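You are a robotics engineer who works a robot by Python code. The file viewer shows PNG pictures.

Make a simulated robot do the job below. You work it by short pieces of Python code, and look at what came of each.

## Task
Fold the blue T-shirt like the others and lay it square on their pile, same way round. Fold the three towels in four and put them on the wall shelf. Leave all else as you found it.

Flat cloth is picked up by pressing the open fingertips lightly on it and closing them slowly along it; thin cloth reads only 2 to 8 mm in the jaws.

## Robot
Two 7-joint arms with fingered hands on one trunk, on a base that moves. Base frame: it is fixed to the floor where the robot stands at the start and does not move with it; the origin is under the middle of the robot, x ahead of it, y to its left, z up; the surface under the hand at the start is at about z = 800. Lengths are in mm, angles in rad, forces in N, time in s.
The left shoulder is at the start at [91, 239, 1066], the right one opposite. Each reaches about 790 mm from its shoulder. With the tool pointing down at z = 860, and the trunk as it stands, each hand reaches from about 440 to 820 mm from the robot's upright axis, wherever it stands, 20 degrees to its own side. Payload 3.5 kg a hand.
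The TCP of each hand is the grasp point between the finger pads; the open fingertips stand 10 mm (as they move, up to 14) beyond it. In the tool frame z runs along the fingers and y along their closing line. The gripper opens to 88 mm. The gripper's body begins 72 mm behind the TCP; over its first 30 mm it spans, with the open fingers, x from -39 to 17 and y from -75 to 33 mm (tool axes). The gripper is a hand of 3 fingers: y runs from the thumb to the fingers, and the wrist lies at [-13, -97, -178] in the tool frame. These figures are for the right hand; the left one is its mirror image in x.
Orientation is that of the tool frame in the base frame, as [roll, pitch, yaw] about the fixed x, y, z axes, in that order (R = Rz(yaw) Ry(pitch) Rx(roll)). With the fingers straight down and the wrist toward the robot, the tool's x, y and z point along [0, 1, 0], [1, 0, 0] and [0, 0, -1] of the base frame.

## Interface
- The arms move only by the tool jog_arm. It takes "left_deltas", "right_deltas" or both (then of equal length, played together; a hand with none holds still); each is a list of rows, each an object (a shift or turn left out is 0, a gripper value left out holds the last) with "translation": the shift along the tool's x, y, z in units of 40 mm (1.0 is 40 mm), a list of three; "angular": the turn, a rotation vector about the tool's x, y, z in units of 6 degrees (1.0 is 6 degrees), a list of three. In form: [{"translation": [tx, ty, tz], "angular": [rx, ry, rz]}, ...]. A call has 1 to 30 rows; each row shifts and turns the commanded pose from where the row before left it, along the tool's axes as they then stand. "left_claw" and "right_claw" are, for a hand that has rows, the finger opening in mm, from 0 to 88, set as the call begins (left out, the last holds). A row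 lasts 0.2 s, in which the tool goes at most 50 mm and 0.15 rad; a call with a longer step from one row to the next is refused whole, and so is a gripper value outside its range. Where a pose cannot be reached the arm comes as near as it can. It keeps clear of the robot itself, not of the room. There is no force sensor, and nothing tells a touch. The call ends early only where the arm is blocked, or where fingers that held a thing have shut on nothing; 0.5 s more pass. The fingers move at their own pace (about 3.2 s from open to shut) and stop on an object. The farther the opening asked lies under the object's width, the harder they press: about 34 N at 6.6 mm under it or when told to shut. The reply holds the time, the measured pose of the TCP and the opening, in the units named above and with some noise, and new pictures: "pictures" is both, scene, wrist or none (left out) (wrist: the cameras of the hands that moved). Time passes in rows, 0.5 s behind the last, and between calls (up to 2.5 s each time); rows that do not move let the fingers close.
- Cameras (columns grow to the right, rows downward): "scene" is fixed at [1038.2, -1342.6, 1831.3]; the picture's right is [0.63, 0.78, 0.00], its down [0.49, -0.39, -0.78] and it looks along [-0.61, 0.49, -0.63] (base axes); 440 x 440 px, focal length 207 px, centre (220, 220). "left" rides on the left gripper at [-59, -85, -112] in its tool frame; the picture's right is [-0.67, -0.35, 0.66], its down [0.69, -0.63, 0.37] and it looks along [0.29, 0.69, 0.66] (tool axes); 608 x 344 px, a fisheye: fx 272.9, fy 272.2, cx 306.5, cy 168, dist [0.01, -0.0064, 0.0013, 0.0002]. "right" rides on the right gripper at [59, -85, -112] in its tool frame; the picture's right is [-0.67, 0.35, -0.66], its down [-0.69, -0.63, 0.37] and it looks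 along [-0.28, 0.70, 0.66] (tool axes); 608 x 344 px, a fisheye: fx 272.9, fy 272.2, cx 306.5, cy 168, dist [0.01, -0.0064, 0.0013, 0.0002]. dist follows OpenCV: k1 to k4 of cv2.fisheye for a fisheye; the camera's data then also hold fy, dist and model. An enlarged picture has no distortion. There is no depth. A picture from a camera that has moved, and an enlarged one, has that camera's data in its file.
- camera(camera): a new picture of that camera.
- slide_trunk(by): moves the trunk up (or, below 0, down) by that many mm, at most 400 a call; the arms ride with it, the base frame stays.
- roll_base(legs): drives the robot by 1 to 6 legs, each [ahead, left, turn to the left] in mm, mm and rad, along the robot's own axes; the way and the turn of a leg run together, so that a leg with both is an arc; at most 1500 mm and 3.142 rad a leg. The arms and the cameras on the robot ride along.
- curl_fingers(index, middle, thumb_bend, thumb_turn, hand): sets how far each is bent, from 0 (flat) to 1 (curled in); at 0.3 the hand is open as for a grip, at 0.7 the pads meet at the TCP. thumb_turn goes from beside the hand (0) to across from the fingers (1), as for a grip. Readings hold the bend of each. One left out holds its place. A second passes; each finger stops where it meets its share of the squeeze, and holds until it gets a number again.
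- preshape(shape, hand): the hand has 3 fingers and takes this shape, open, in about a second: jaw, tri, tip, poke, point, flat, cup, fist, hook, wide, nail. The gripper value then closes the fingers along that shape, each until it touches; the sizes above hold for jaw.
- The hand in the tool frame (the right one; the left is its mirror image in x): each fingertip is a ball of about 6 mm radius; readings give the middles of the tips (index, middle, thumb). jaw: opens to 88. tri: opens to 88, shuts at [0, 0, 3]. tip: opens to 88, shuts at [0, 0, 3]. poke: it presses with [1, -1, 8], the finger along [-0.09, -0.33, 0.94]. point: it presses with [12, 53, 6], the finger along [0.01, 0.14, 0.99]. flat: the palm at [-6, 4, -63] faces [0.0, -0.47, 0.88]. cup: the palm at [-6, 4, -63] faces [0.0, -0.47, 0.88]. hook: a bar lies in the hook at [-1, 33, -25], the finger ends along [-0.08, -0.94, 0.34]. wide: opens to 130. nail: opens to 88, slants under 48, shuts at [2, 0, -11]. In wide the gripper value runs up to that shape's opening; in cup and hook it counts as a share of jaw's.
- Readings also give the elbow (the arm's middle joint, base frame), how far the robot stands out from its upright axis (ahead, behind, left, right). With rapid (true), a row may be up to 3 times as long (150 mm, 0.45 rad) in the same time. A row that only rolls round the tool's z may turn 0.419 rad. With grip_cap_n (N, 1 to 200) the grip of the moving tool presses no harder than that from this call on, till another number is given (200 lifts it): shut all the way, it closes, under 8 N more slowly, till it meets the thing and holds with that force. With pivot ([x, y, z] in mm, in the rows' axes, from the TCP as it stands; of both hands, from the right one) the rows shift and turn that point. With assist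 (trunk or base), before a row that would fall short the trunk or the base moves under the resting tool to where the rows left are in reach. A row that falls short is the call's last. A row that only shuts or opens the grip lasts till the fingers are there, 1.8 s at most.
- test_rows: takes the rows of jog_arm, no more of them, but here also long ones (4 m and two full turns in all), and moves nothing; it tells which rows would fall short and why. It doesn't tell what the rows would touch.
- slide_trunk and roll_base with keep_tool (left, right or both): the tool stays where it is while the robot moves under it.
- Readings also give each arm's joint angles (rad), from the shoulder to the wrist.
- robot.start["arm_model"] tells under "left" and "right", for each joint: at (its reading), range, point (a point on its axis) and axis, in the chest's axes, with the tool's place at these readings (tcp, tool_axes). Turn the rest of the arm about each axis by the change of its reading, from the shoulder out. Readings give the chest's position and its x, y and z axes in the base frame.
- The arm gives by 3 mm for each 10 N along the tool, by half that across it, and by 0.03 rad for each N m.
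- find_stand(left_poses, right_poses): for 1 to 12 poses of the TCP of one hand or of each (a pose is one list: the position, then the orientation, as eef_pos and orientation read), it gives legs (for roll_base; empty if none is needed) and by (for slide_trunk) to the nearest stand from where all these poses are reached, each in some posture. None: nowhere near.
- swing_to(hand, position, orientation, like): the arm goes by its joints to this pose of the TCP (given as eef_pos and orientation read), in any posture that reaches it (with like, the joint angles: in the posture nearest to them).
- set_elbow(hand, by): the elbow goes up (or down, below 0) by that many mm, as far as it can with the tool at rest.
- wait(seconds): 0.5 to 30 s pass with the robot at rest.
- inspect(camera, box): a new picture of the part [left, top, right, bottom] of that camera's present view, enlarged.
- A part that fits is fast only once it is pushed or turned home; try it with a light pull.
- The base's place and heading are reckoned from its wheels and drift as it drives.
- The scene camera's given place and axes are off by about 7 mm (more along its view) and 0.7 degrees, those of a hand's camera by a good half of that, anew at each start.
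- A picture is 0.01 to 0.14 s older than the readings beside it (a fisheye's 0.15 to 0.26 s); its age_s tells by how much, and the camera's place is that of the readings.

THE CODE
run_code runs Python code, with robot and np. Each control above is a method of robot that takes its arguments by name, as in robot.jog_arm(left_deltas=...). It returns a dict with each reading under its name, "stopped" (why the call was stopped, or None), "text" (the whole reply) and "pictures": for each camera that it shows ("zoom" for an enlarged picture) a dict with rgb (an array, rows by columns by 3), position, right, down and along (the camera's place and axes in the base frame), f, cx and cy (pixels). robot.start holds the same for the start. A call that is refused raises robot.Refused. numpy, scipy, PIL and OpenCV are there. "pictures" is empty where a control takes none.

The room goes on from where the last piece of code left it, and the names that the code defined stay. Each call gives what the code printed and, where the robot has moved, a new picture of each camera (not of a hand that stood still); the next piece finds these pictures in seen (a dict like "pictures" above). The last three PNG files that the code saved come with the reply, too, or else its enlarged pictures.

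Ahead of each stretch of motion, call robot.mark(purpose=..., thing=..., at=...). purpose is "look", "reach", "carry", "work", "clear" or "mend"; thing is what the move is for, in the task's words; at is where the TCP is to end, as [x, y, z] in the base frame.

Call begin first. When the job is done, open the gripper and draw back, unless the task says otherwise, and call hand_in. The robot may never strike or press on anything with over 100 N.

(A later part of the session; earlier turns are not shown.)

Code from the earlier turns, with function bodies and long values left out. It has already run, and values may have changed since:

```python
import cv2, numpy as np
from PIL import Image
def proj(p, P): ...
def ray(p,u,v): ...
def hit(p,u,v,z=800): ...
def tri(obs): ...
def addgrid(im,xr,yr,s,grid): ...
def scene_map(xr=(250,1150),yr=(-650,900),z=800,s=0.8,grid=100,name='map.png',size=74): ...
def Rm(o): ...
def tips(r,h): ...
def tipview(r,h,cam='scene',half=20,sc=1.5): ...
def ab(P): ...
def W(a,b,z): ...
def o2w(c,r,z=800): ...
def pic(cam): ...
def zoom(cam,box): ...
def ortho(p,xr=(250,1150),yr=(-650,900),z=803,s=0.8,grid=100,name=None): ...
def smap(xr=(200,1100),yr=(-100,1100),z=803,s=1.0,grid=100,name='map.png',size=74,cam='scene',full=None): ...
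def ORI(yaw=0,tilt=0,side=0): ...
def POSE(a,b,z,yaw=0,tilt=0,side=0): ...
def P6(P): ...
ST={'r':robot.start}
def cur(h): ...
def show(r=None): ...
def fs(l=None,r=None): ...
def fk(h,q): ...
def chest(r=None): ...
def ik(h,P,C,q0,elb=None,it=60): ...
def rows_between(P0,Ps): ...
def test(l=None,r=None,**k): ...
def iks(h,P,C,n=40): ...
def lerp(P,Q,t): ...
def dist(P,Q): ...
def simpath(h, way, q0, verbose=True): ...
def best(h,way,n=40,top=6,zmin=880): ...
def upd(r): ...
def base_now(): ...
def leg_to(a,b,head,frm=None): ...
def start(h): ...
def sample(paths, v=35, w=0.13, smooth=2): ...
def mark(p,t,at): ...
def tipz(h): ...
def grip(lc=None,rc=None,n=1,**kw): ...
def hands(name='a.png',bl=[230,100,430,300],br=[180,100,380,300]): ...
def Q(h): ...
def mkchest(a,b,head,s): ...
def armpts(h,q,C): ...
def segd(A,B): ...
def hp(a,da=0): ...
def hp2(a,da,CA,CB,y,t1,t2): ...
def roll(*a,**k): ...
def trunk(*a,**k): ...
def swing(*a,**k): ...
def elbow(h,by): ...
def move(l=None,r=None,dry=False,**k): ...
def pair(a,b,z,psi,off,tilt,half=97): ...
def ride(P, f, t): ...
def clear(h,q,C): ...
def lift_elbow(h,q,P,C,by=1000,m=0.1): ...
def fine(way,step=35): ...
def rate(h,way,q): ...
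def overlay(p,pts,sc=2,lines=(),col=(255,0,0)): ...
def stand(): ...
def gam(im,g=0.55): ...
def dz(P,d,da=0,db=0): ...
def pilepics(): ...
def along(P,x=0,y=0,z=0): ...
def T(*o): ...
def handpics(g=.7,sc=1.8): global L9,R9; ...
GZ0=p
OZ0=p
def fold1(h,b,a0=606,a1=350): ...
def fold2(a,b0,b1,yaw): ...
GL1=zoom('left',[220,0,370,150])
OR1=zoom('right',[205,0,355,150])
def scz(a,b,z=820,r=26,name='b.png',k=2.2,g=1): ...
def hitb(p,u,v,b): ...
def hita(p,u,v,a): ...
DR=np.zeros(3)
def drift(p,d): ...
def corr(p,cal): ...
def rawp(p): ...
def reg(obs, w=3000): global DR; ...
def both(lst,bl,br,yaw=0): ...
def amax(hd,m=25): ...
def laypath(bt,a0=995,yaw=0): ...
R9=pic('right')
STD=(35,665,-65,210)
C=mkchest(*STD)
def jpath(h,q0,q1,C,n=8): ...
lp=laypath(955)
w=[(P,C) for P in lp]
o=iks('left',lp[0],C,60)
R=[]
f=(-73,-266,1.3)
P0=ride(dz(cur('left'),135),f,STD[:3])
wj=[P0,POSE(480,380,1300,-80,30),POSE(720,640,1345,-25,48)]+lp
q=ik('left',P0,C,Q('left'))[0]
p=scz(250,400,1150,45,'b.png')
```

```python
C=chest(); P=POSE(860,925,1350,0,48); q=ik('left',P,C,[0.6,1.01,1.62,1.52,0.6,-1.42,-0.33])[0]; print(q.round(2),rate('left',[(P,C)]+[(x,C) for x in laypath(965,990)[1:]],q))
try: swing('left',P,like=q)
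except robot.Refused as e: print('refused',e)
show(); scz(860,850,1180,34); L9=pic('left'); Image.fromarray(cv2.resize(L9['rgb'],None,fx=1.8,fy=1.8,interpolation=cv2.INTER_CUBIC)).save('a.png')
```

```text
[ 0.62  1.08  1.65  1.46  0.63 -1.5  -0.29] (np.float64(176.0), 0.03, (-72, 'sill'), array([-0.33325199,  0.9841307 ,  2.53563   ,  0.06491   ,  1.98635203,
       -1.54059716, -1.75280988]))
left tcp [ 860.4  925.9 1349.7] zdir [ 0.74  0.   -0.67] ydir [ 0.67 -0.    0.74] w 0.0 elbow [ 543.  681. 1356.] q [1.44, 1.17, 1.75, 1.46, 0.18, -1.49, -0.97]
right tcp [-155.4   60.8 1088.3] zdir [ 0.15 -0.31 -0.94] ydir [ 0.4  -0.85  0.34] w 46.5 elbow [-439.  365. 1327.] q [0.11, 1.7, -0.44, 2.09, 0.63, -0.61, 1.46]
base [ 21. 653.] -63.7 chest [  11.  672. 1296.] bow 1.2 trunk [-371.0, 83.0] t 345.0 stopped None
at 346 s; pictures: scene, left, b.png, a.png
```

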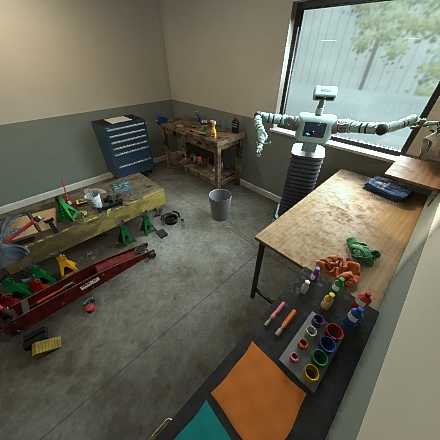

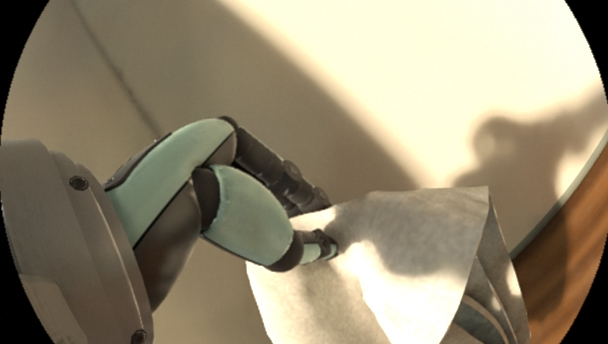

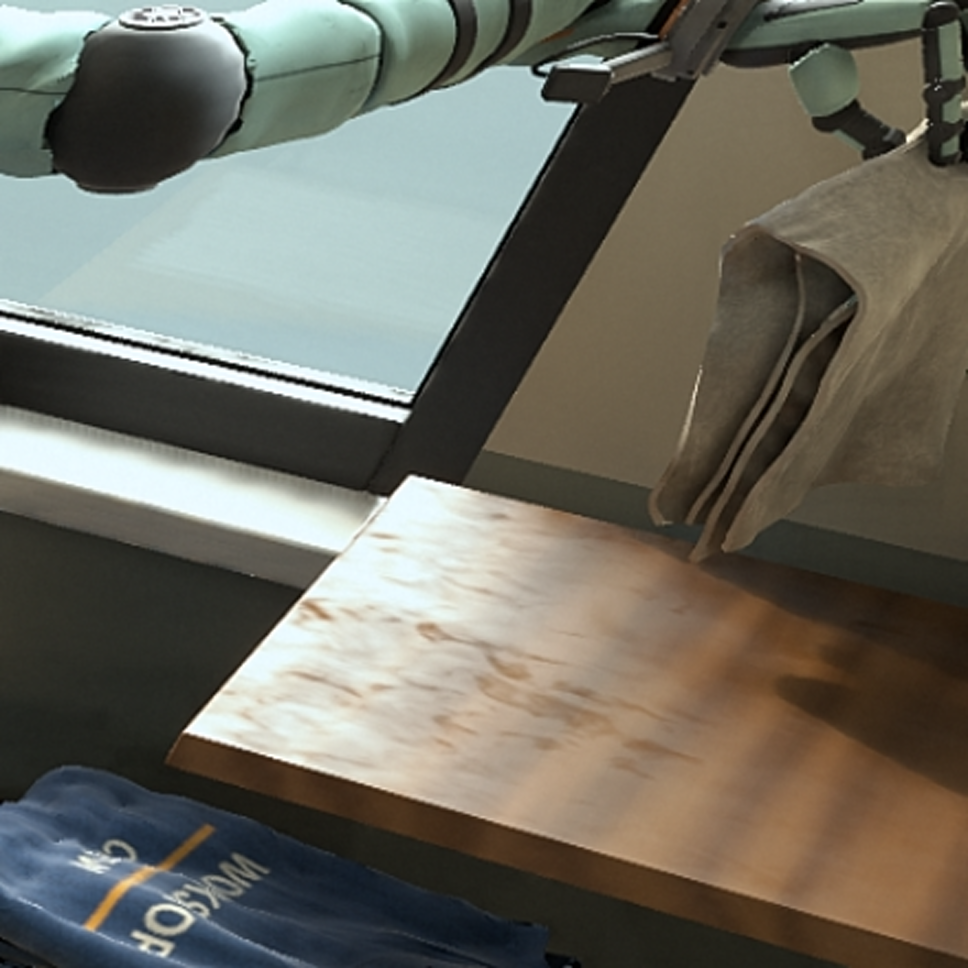

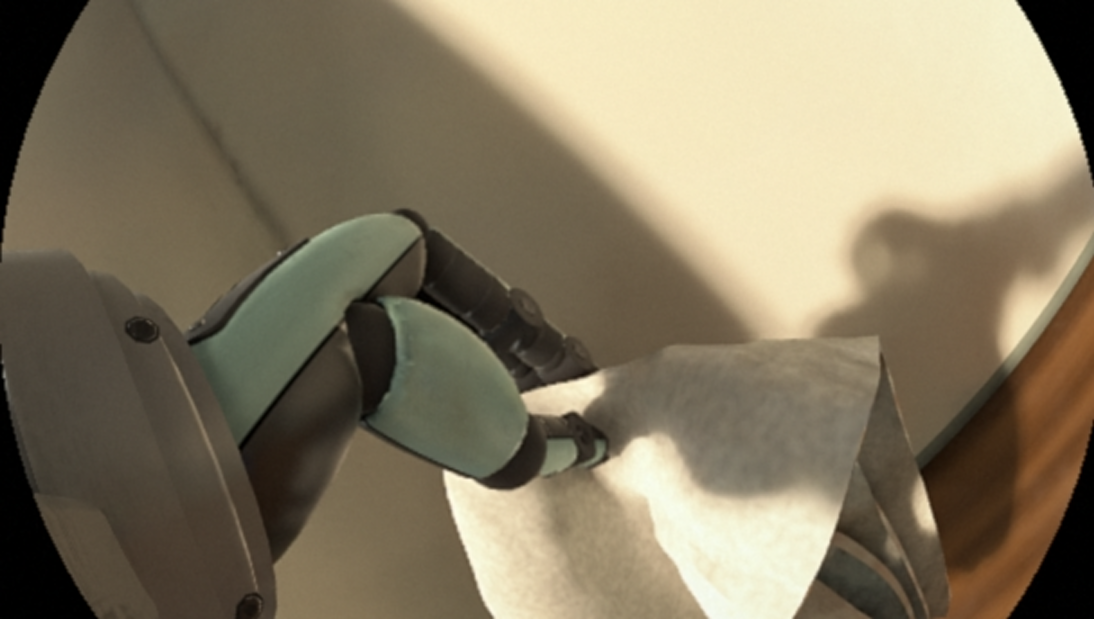

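```python
p=scz(860,850,1180,34,None)
for n,(u,v) in dict(LF=(410,476),RF=(182,733),Rback=(968,930),Lback=(968,605)).items(): print(n,ab(hit(p,u/2.2,v/2.2,1082)).round())
for n,(u,v,b) in dict(c1=(655,523,850),c2=(697,560,850),c3=(727,550,850),top=(745,228,850),inner=(800,255,870),tube=(900,485,1000)).items(): print(n,hitb(p,u/2.2,v/2.2,b).round())
p2=scz(860,925,1300,20,None); Image.fromarray(gam(overlay(p2,list(tips(ST['r'],'left')),2.2),.7)).save('b.png')
print([ab(hit(L9,u/1.8,v/1.8,1082)).round() for u,v in [(925,468),(1000,382),(1090,255)]])
```

```text
LF [ 720. 1070. 1082.]
RF [ 726.  549. 1082.]
Rback [1060.  595. 1082.]
Lback [1000. 1085. 1082.]
c1 [ 851.  850. 1155.]
c2 [ 878.  850. 1141.]
c3 [ 887.  850. 1150.]
top [ 814.  850. 1310.]
inner [ 841.  870. 1297.]
tube [ 938. 1000. 1161.]
[array([1065.,  845., 1082.]), array([1075.,  748., 1082.]), array([1081.,  594., 1082.])]
at 348 s; pictures: b.png
```

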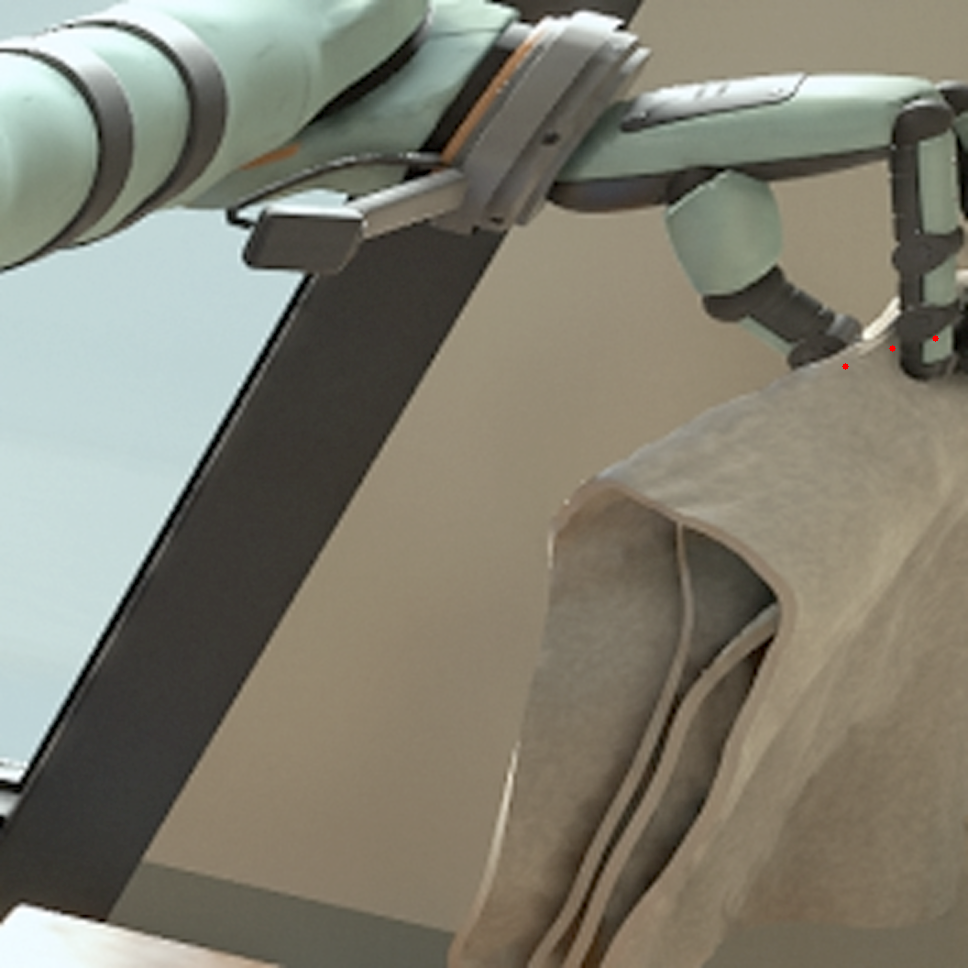

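```python
roll((50,690,-69)); show()
def laypath(bt,a0=1005,yaw=0,zs=1082):
    return [POSE(a0,bt,zs+222,yaw,50),POSE(a0-35,bt,zs+194,yaw,50),POSE(a0-75,bt,zs+168,yaw,52),POSE(860,bt,zs+112,yaw,54),POSE(800,bt,zs+60,yaw,57),POSE(768,bt,zs+30,yaw,60)]
C=chest(); lp=laypath(963)
simpath('left',[(start('left'),C)]+[(P,C) for P in lp+[POSE(700,963,1115,0,60)]],Q('left'))
move(l=lp,dry=True)
```

```text
left tcp [ 914.7  885.1 1347.6] zdir [ 0.74 -0.07 -0.67] ydir [ 0.67 -0.06  0.74] w 0.0 elbow [ 573.  668. 1357.] q [1.44, 1.17, 1.75, 1.47, 0.17, -1.49, -0.96]
right tcp [-179.1  120.1 1090.7] zdir [ 0.11 -0.32 -0.94] ydir [ 0.32 -0.88  0.34] w 46.5 elbow [-435.  446. 1328.] q [0.11, 1.7, -0.44, 2.09, 0.63, -0.61, 1.46]
base [ 50. 689.] -69.0 chest [  45.  714. 1296.] bow 1.1 trunk [-371.0, 84.0] t 349.2 stopped None
  left [ 915.  885. 1348.] q [ 1.44  1.16  1.76  1.46  0.17 -1.48 -0.97] elb [ 575.  672. 1354.] margin 0.81 err 0.0
  left [1005.  963. 1304.] q [ 0.96  1.49  2.21  0.73  0.09 -0.93 -1.17] elb [ 584.  795. 1322.] margin 0.36 err 0.5
  left [ 970.  963. 1276.] q [ 1.1   1.37  2.17  1.05  0.2  -1.15 -1.23] elb [ 588.  755. 1317.] margin 0.39 err 0.2
  left [ 930.  963. 1250.] q [ 1.17  1.3   2.2   1.31  0.35 -1.36 -1.31] elb [ 587.  729. 1314.] margin 0.36 err 0.1
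  left [ 860.  963. 1194.] q [ 1.23  1.27  2.36  1.62  0.55 -1.7  -1.4 ] elb [ 586.  714. 1314.] margin 0.20 err 0.0
  left [ 800.  963. 1142.] q [ 1.59  1.62  2.54  1.75  0.45 -2.02 -1.8 ] elb [ 575.  793. 1379.] margin 0.03 err 0.3
  left [ 768.  963. 1112.] q [ 1.82  1.88  2.54  1.77  0.35 -2.16 -2.02] elb [ 555.  861. 1381.] margin 0.03 err 0.6
  left [ 700.  963. 1115.] q [ 1.84  1.89  2.43  1.97  0.6  -2.58 -1.74] elb [ 552.  868. 1381.] margin 0.07 err 0.1
13 rows: every row is in reach
at 349 s; pictures: scene, right, left
```

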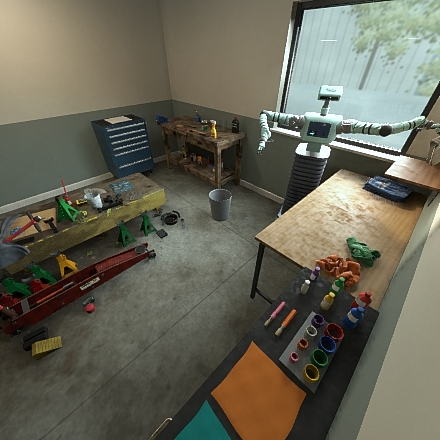

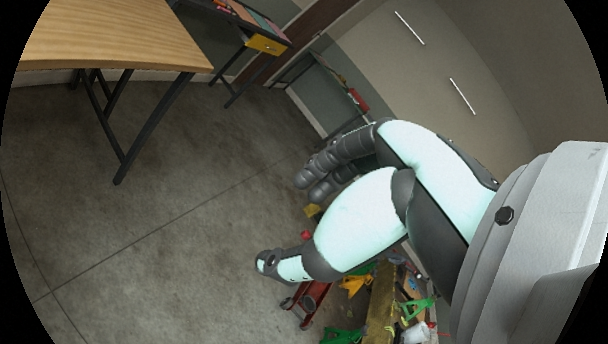

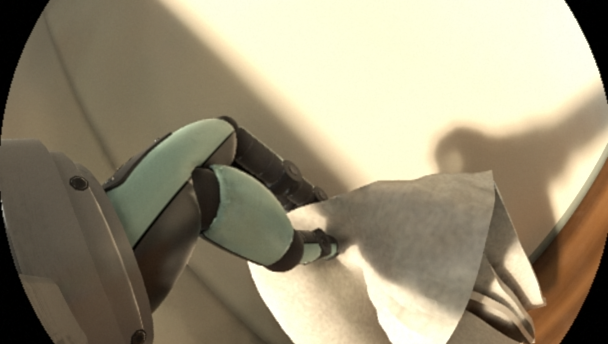

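```python
lp=laypath(963,1000)
move(l=[POSE(985,958,1322,0,50)]+lp[:4],v=[24,14,13,16,18]); show()
scz(880,900,1130,24,g=.8); L9=pic('left'); Image.fromarray(cv2.resize(L9['rgb'],None,fx=1.8,fy=1.8,interpolation=cv2.INTER_CUBIC)).save('a.png')
```

```text
left tcp [ 856.9  959.5 1196.6] zdir [ 0.81  0.   -0.59] ydir [ 0.59 -0.    0.81] w 0.0 elbow [ 584.  710. 1317.] q [1.23, 1.28, 2.37, 1.62, 0.55, -1.71, -1.4]
right tcp [-181.9  116.8 1088.3] zdir [ 0.12 -0.32 -0.94] ydir [ 0.32 -0.88  0.34] w 46.5 elbow [-435.  446. 1327.] q [0.11, 1.7, -0.44, 2.08, 0.63, -0.61, 1.45]
base [ 50. 689.] -69.0 chest [  42.  710. 1297.] bow 1.2 trunk [-371.0, 84.0] t 356.1 stopped None
at 356 s; pictures: scene, left, b.png, a.png
```

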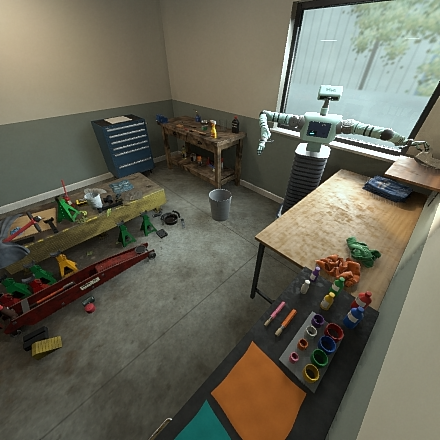

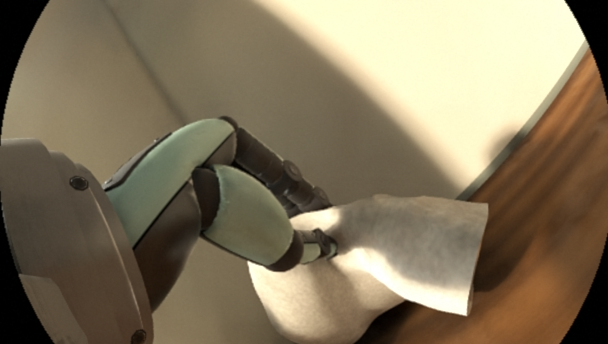

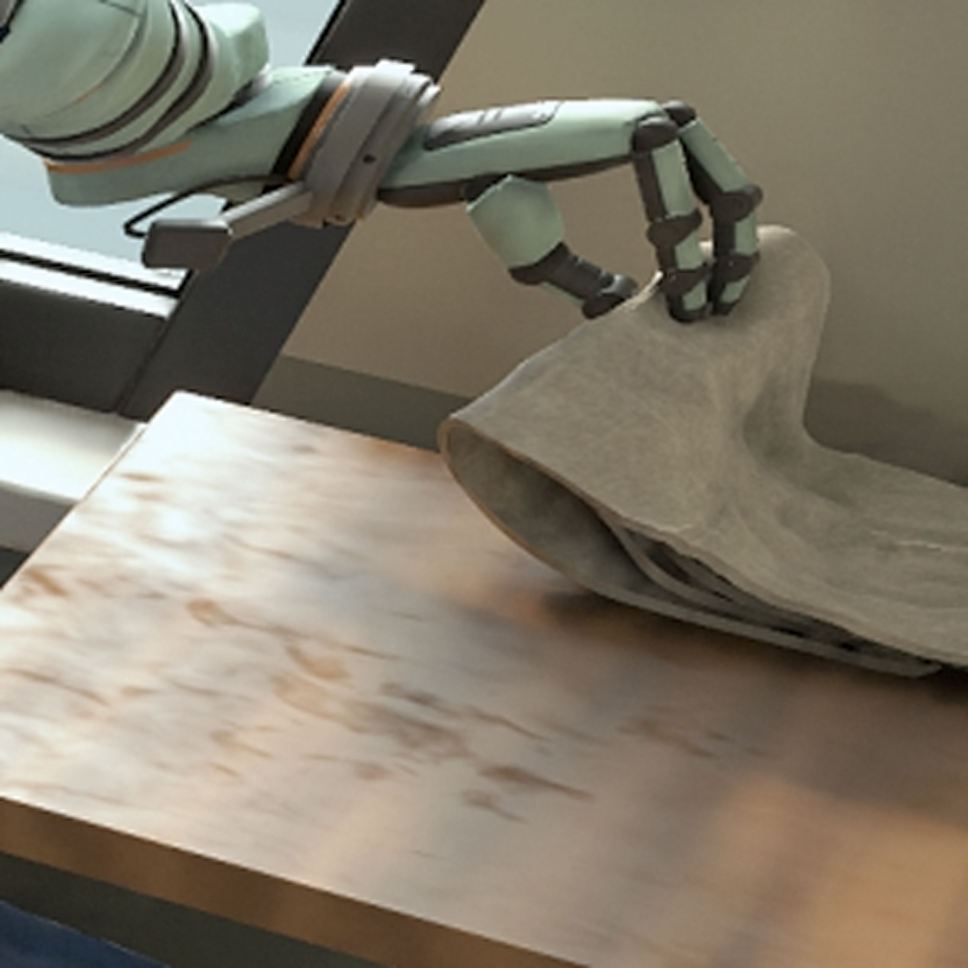

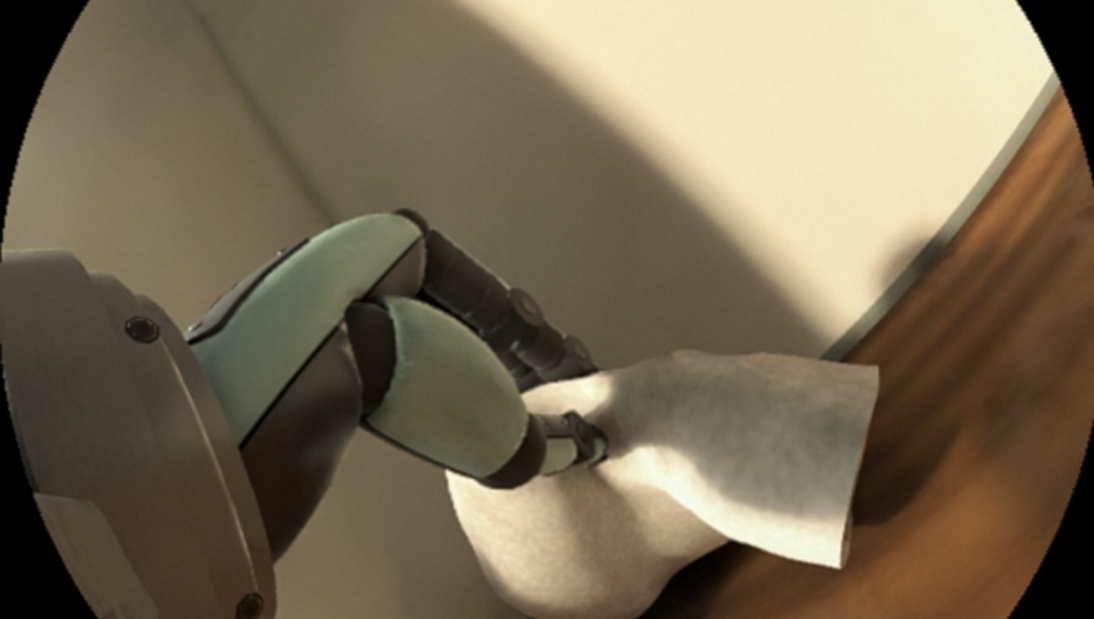

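```python
move(l=[POSE(812,963,1146,0,56),POSE(779,963,1114,0,58)],v=[18,12]); show(); print(tipz('left'))
scz(840,900,1100,24,g=.8); L9=pic('left'); Image.fromarray(cv2.resize(L9['rgb'],None,fx=1.8,fy=1.8,interpolation=cv2.INTER_CUBIC)).save('a.png')
```

```text
left tcp [ 775.4  960.1 1118.4] zdir [ 0.85  0.   -0.53] ydir [0.53 0.   0.85] w 0.0 elbow [ 547.  690. 1166.] q [0.76, 0.88, 2.56, 1.82, 1.2, -1.92, -1.03]
right tcp [-182.3  116.6 1088.2] zdir [ 0.12 -0.32 -0.94] ydir [ 0.32 -0.88  0.34] w 46.5 elbow [-435.  446. 1328.] q [0.11, 1.7, -0.44, 2.09, 0.63, -0.61, 1.45]
base [ 50. 689.] -69.0 chest [  41.  710. 1296.] bow 1.2 trunk [-371.0, 84.0] t 358.4 stopped None
[[778.3, 954.9, 1116.9], [783.9, 967.7, 1119.8], [770.2, 966.1, 1105.4]]
at 358 s; pictures: scene, left, b.png, a.png
```

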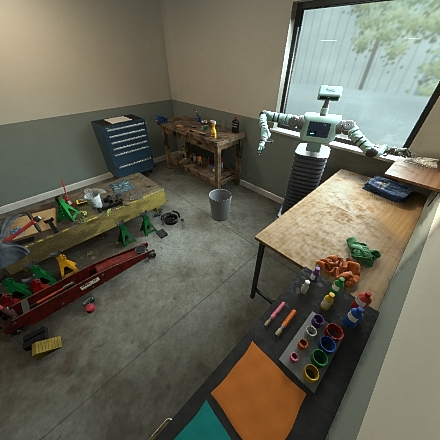

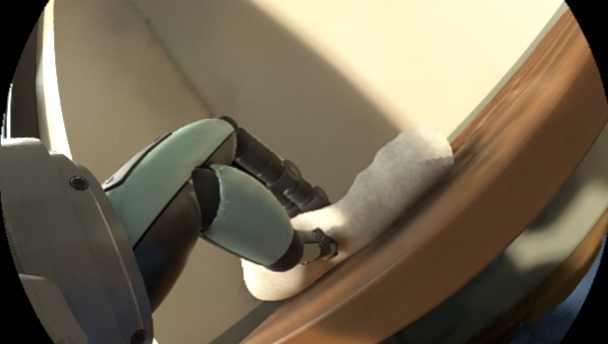

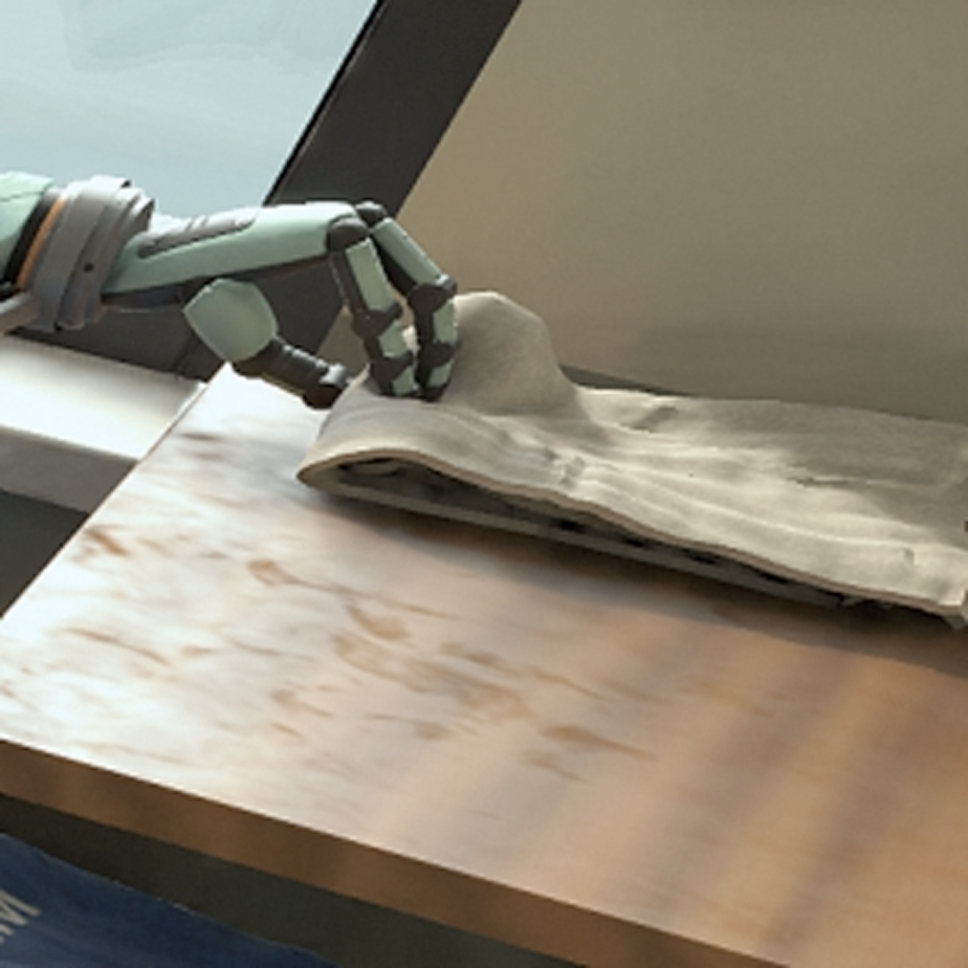

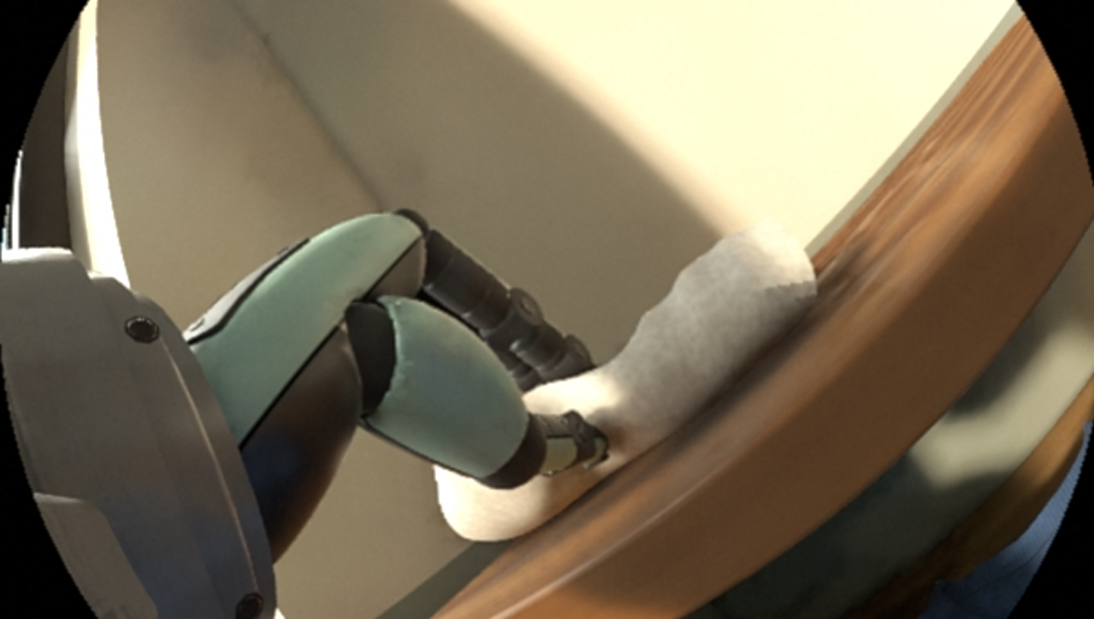

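```python
mark('clear','white towel',POSE(640,900,1230))
move(l=[POSE(776,963,1115,0,58),POSE(755,963,1116,0,56),POSE(715,960,1125,0,50),POSE(670,935,1190,-8,25),POSE(660,900,1240,-15,0)],v=[.7,8,16,25,25],lc=34); show()
scz(840,900,1100,24,g=.8); L9=pic('left'); Image.fromarray(cv2.resize(L9['rgb'],None,fx=1.8,fy=1.8,interpolation=cv2.INTER_CUBIC)).save('a.png')
```

```text
left tcp [ 656.9  895.8 1242.2] zdir [ 0.01  0.   -1.  ] ydir [ 0.97 -0.26  0.01] w 34.8 elbow [ 412. 1018. 1194.] q [-0.78, 0.82, 1.72, 2.05, 2.12, -2.4, 1.17]
right tcp [-182.7  117.7 1088.6] zdir [ 0.12 -0.32 -0.94] ydir [ 0.32 -0.88  0.34] w 46.5 elbow [-435.  446. 1327.] q [0.11, 1.7, -0.43, 2.09, 0.63, -0.61, 1.45]
base [ 50. 689.] -69.0 chest [  41.  711. 1296.] bow 1.1 trunk [-371.0, 84.0] t 363.6 stopped None
at 364 s; pictures: scene, left, b.png, a.png
```

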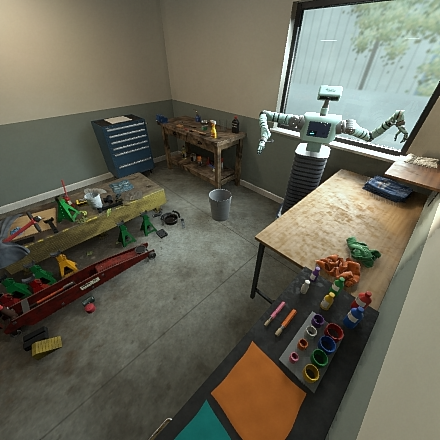

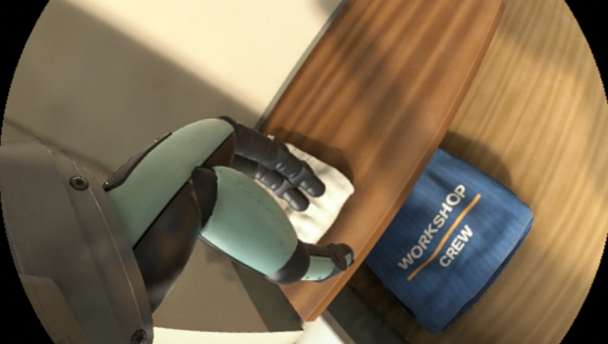

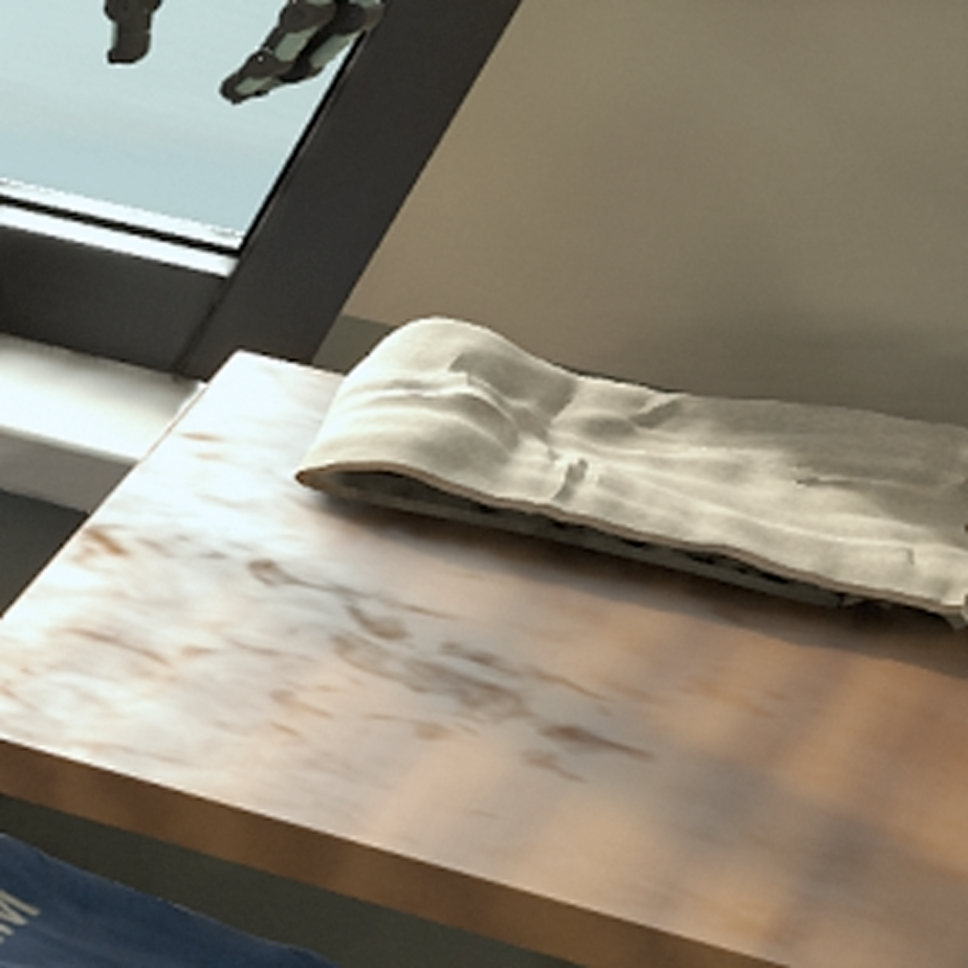

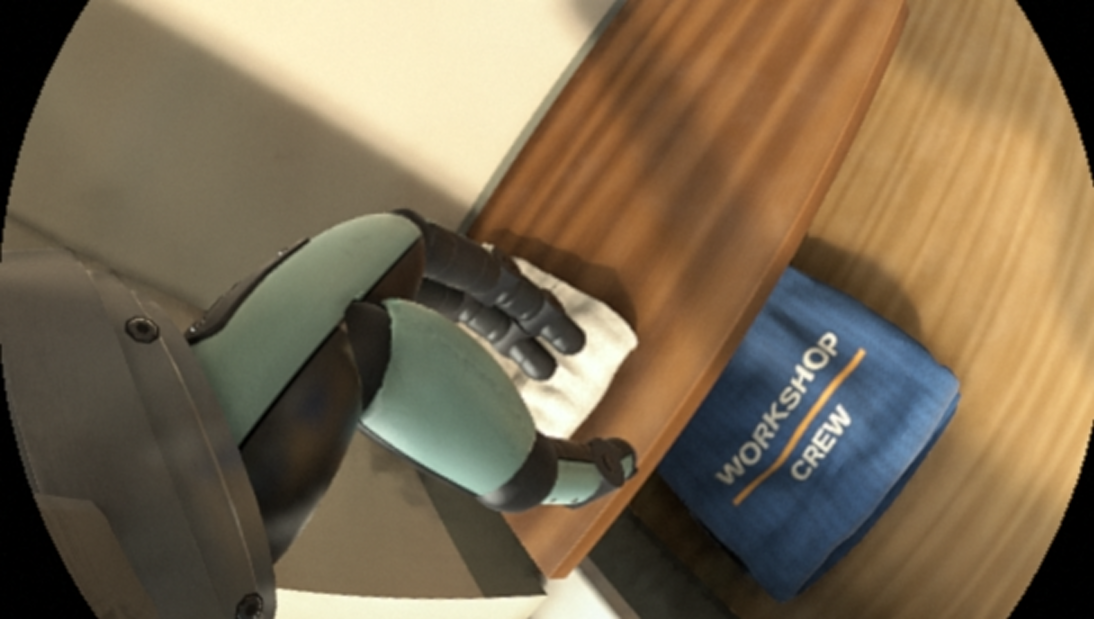

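```python
p=scz(900,900,1090,12,None); Image.fromarray(gam(cv2.resize(p['rgb'],None,fx=2.4,fy=2.4,interpolation=cv2.INTER_CUBIC),.55)).save('b.png')
p0=scz(840,900,1100,24,None)
for n,(u,v,z) in dict(fold=(297,476,1090),bot=(840,607,1083),top=(960,625,1088)).items(): print(n,ab(hit(p0,u/2.2,v/2.2,z)).round())
zl=zoom('left',[240,110,380,250]); Image.fromarray(gam(cv2.resize(zl['rgb'],None,fx=1.5,fy=1.5,interpolation=cv2.INTER_CUBIC),1.3)).save('a.png')
print(ab(hit(L9,637/1.8,340/1.8,1090)).round(),ab(hit(L9,490/1.8,245/1.8,1090)).round())
m=smap((560,960),(680,1080),z=850,s=2,grid=50,name='c.png',size=150,cam='left',full=L9)
```

```text
fold [ 774.  902. 1090.]
bot [ 958.  935. 1083.]
top [ 994.  934. 1088.]
[ 770.  883. 1090.] [ 997.  898. 1090.]
at 364 s; pictures: b.png, a.png, c.png
```

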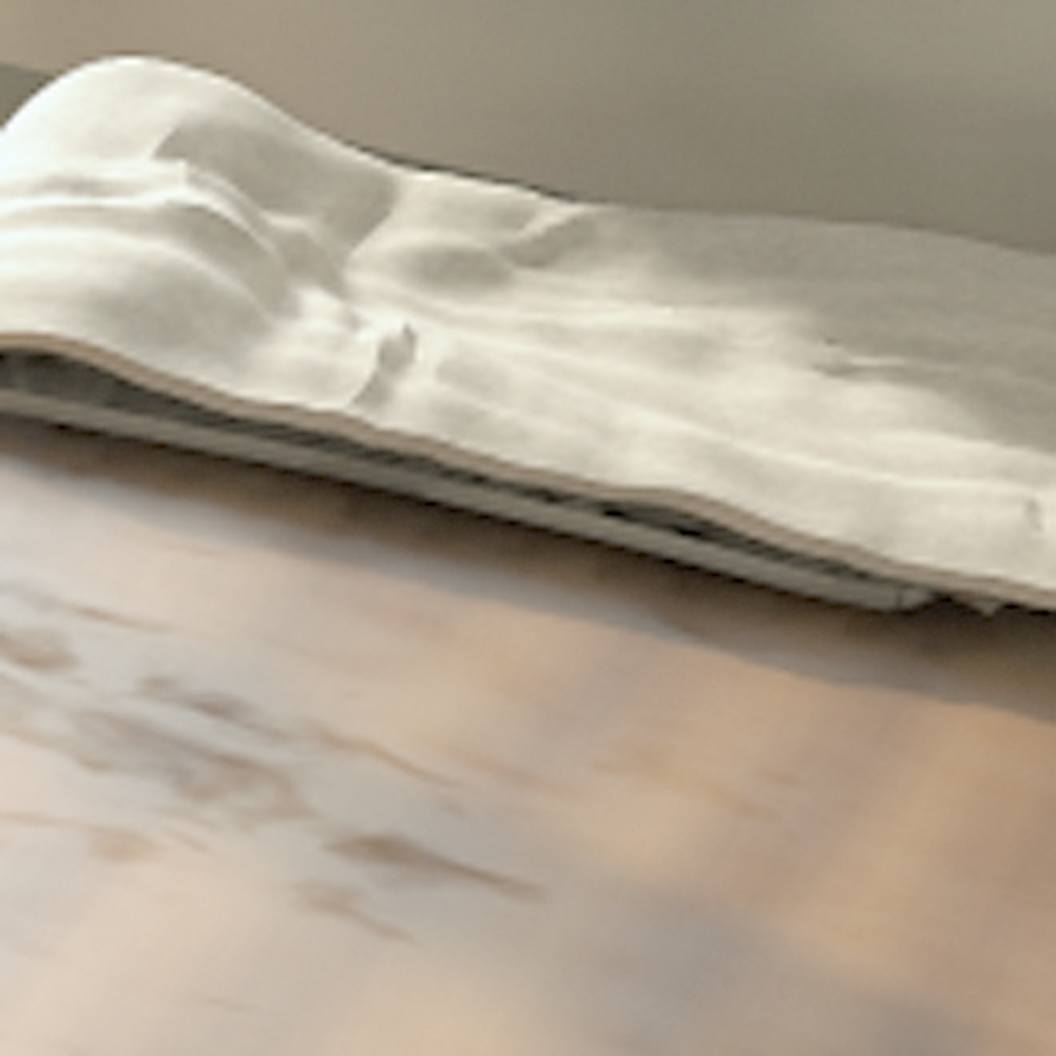

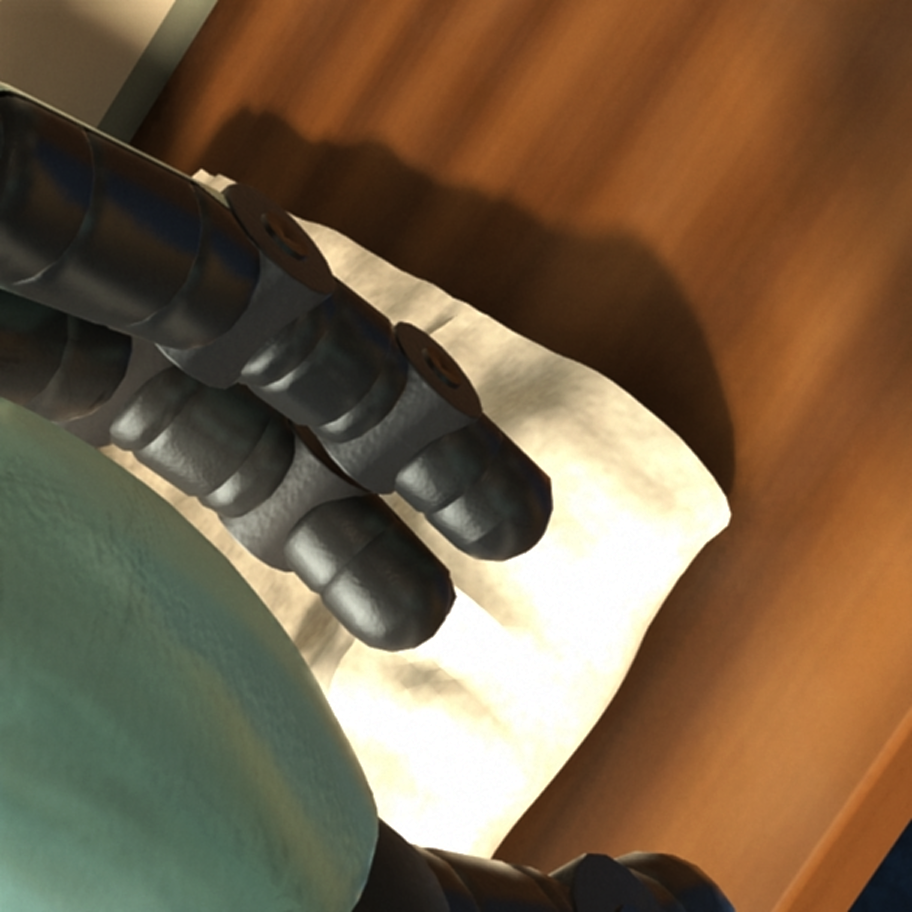

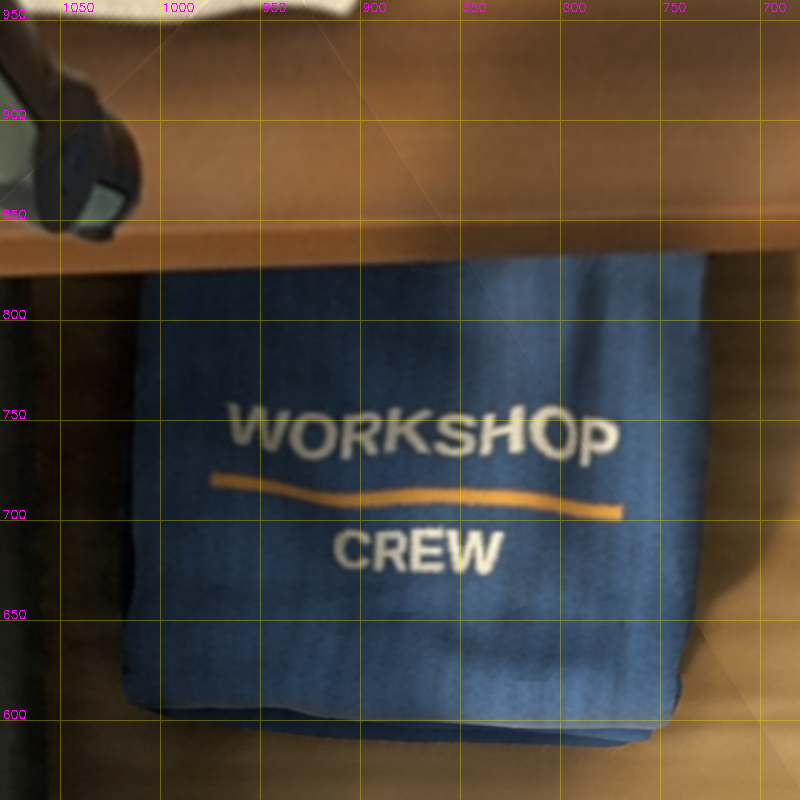

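```python
def epi(pa,pts,pb,sa=1,sb=1,zr=(803,890),name=None,g=.9):
    A=cv2.resize(pa['rgb'],None,fx=sa,fy=sa,interpolation=cv2.INTER_CUBIC); B=cv2.resize(pb['rgb'],None,fx=sb,fy=sb,interpolation=cv2.INTER_CUBIC)
    A=gam(A,g).copy(); B=gam(B,g).copy()
    cols=[(255,0,0),(255,255,0),(0,0,255),(255,0,255),(0,255,255),(255,255,255),(0,0,0),(255,128,0)]
    for i,(u,v) in enumerate(pts):
        c=cols[i%8]; cv2.circle(A,(int(u*sa),int(v*sa)),4,c,-1)
        for z in np.arange(zr[0],zr[1],10):
            x,y=proj(pb,hit(pa,u,v,z))*sb; cv2.circle(B,(int(x),int(y)),3 if z==zr[0] else 2,c,-1)
    H=max(A.shape[0],B.shape[0]); pad=lambda M:np.pad(M,((0,H-M.shape[0]),(0,0),(0,0)))
    im=np.hstack([pad(A),pad(B)])
    if name: Image.fromarray(im).save(name)
    return im
Gs=drift(GZ0,DR); Os=drift(OZ0,DR)
epi(Gs,[(u/2.4,v/2.4) for u,v in [(765,617),(350,620),(637,878),(885,645),(800,700),(140,218),(322,475),(580,372)]],GL1,1.7,1.25,name='a.png');
epi(Os,[(u/2.4,v/2.4) for u,v in [(495,190),(722,235),(645,268),(38,300),(707,843),(600,262),(120,285)]],OR1,1.7,1.25,name='b.png');
```

```text
at 364 s; pictures: a.png, b.png
```

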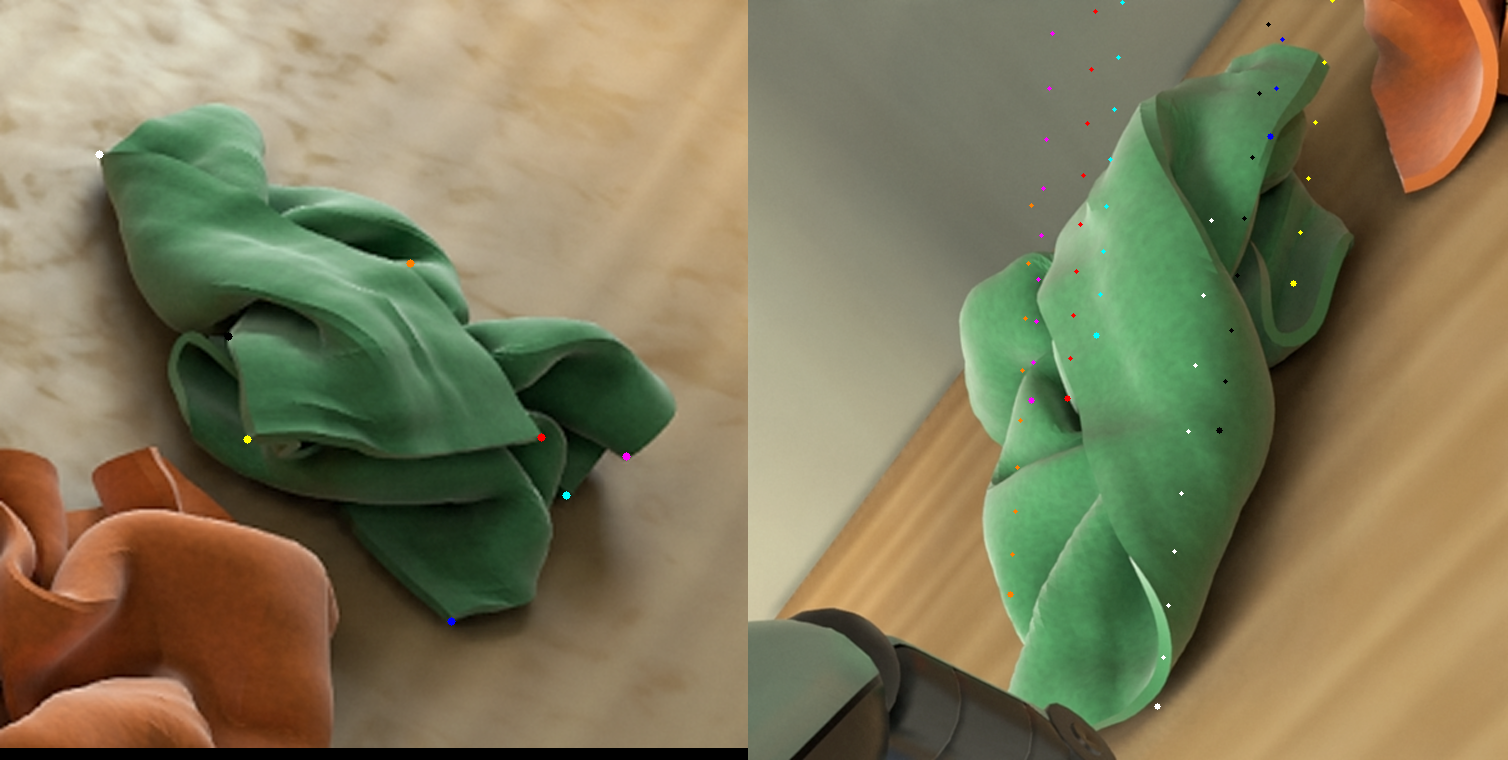

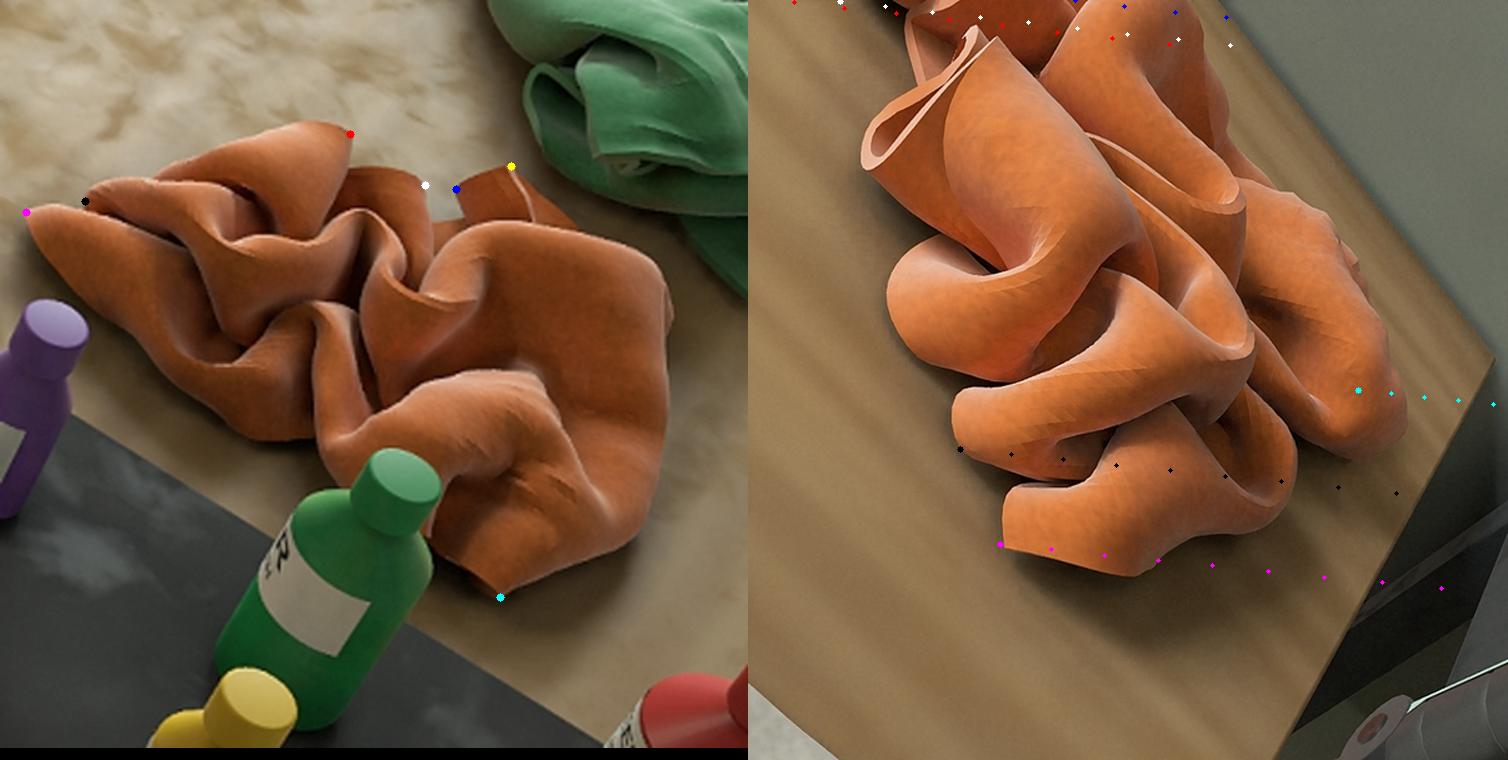

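```python
mark('reach','green towel',POSE(780,-85,830))
roll((48,95,0)); show()
C=chest(); P=POSE(600,250,1170,-25,10); q=ik('left',P,C,[0.9,0.9,-0.7,1.6,1.2,-1.5,1.2])[0]; print(q.round(2)); jpath('left',Q('left'),q,C,6)
print(stand())
```

```text
left tcp [  57.1  735.5 1241. ] zdir [-0. -0. -1.] ydir [ 0.58  0.81 -0.  ] w 34.8 elbow [-143.  548. 1195.] q [-0.79, 0.82, 1.72, 2.05, 2.12, -2.4, 1.16]
right tcp [ 485.9 -326.8 1089.6] zdir [ 0.34 -0.01 -0.94] ydir [ 0.94 -0.02  0.34] w 46.5 elbow [  91. -446. 1327.] q [0.11, 1.7, -0.43, 2.08, 0.63, -0.61, 1.45]
base [35. 93.] 0.5 chest [  11.   94. 1296.] bow 1.1 trunk [-371.0, 84.0] t 367.3 stopped None
[ 1.03  0.87 -0.66  1.71  1.38 -1.41  0.86]
  tcp [  53.  735. 1242.] elb [-148.  549. 1193.] z [ 0. -0. -1.] y [0.58 0.81 0.  ] (324.5540537710481, 'wall')
  tcp [ 184.  711. 1164.] elb [ -75.  566. 1141.] z [ 0.1  -0.22 -0.97] y [ 0.74  0.67 -0.08] (292.9469212621202, 'wall')
  tcp [ 320.  645. 1125.] elb [  11.  572. 1113.] z [ 0.11 -0.37 -0.92] y [ 0.88  0.46 -0.08] (312.51475736576265, 'wall')
  tcp [ 438.  546. 1121.] elb [  99.  567. 1110.] z [ 0.07 -0.42 -0.9 ] y [ 0.97  0.23 -0.03] (315.6052307630079, 'table')
  tcp [ 521.  433. 1136.] elb [ 181.  553. 1132.] z [ 0.04 -0.38 -0.92] y [ 1.   -0.    0.04] (299.1365260719778, 'table')
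  tcp [ 571.  328. 1155.] elb [ 250.  531. 1175.] z [ 0.06 -0.26 -0.96] y [ 0.97 -0.22  0.12] (293.8233518270142, 'shelf')
  tcp [ 600.  250. 1170.] elb [ 299.  506. 1233.] z [ 0.16 -0.07 -0.98] y [ 0.89 -0.42  0.17] (330.68457237695844, 'shelf')
(np.float64(34.615762515210015), np.float64(93.35014186111654), np.float64(0.4890146440044676))
at 367 s; pictures: scene, right, left
```

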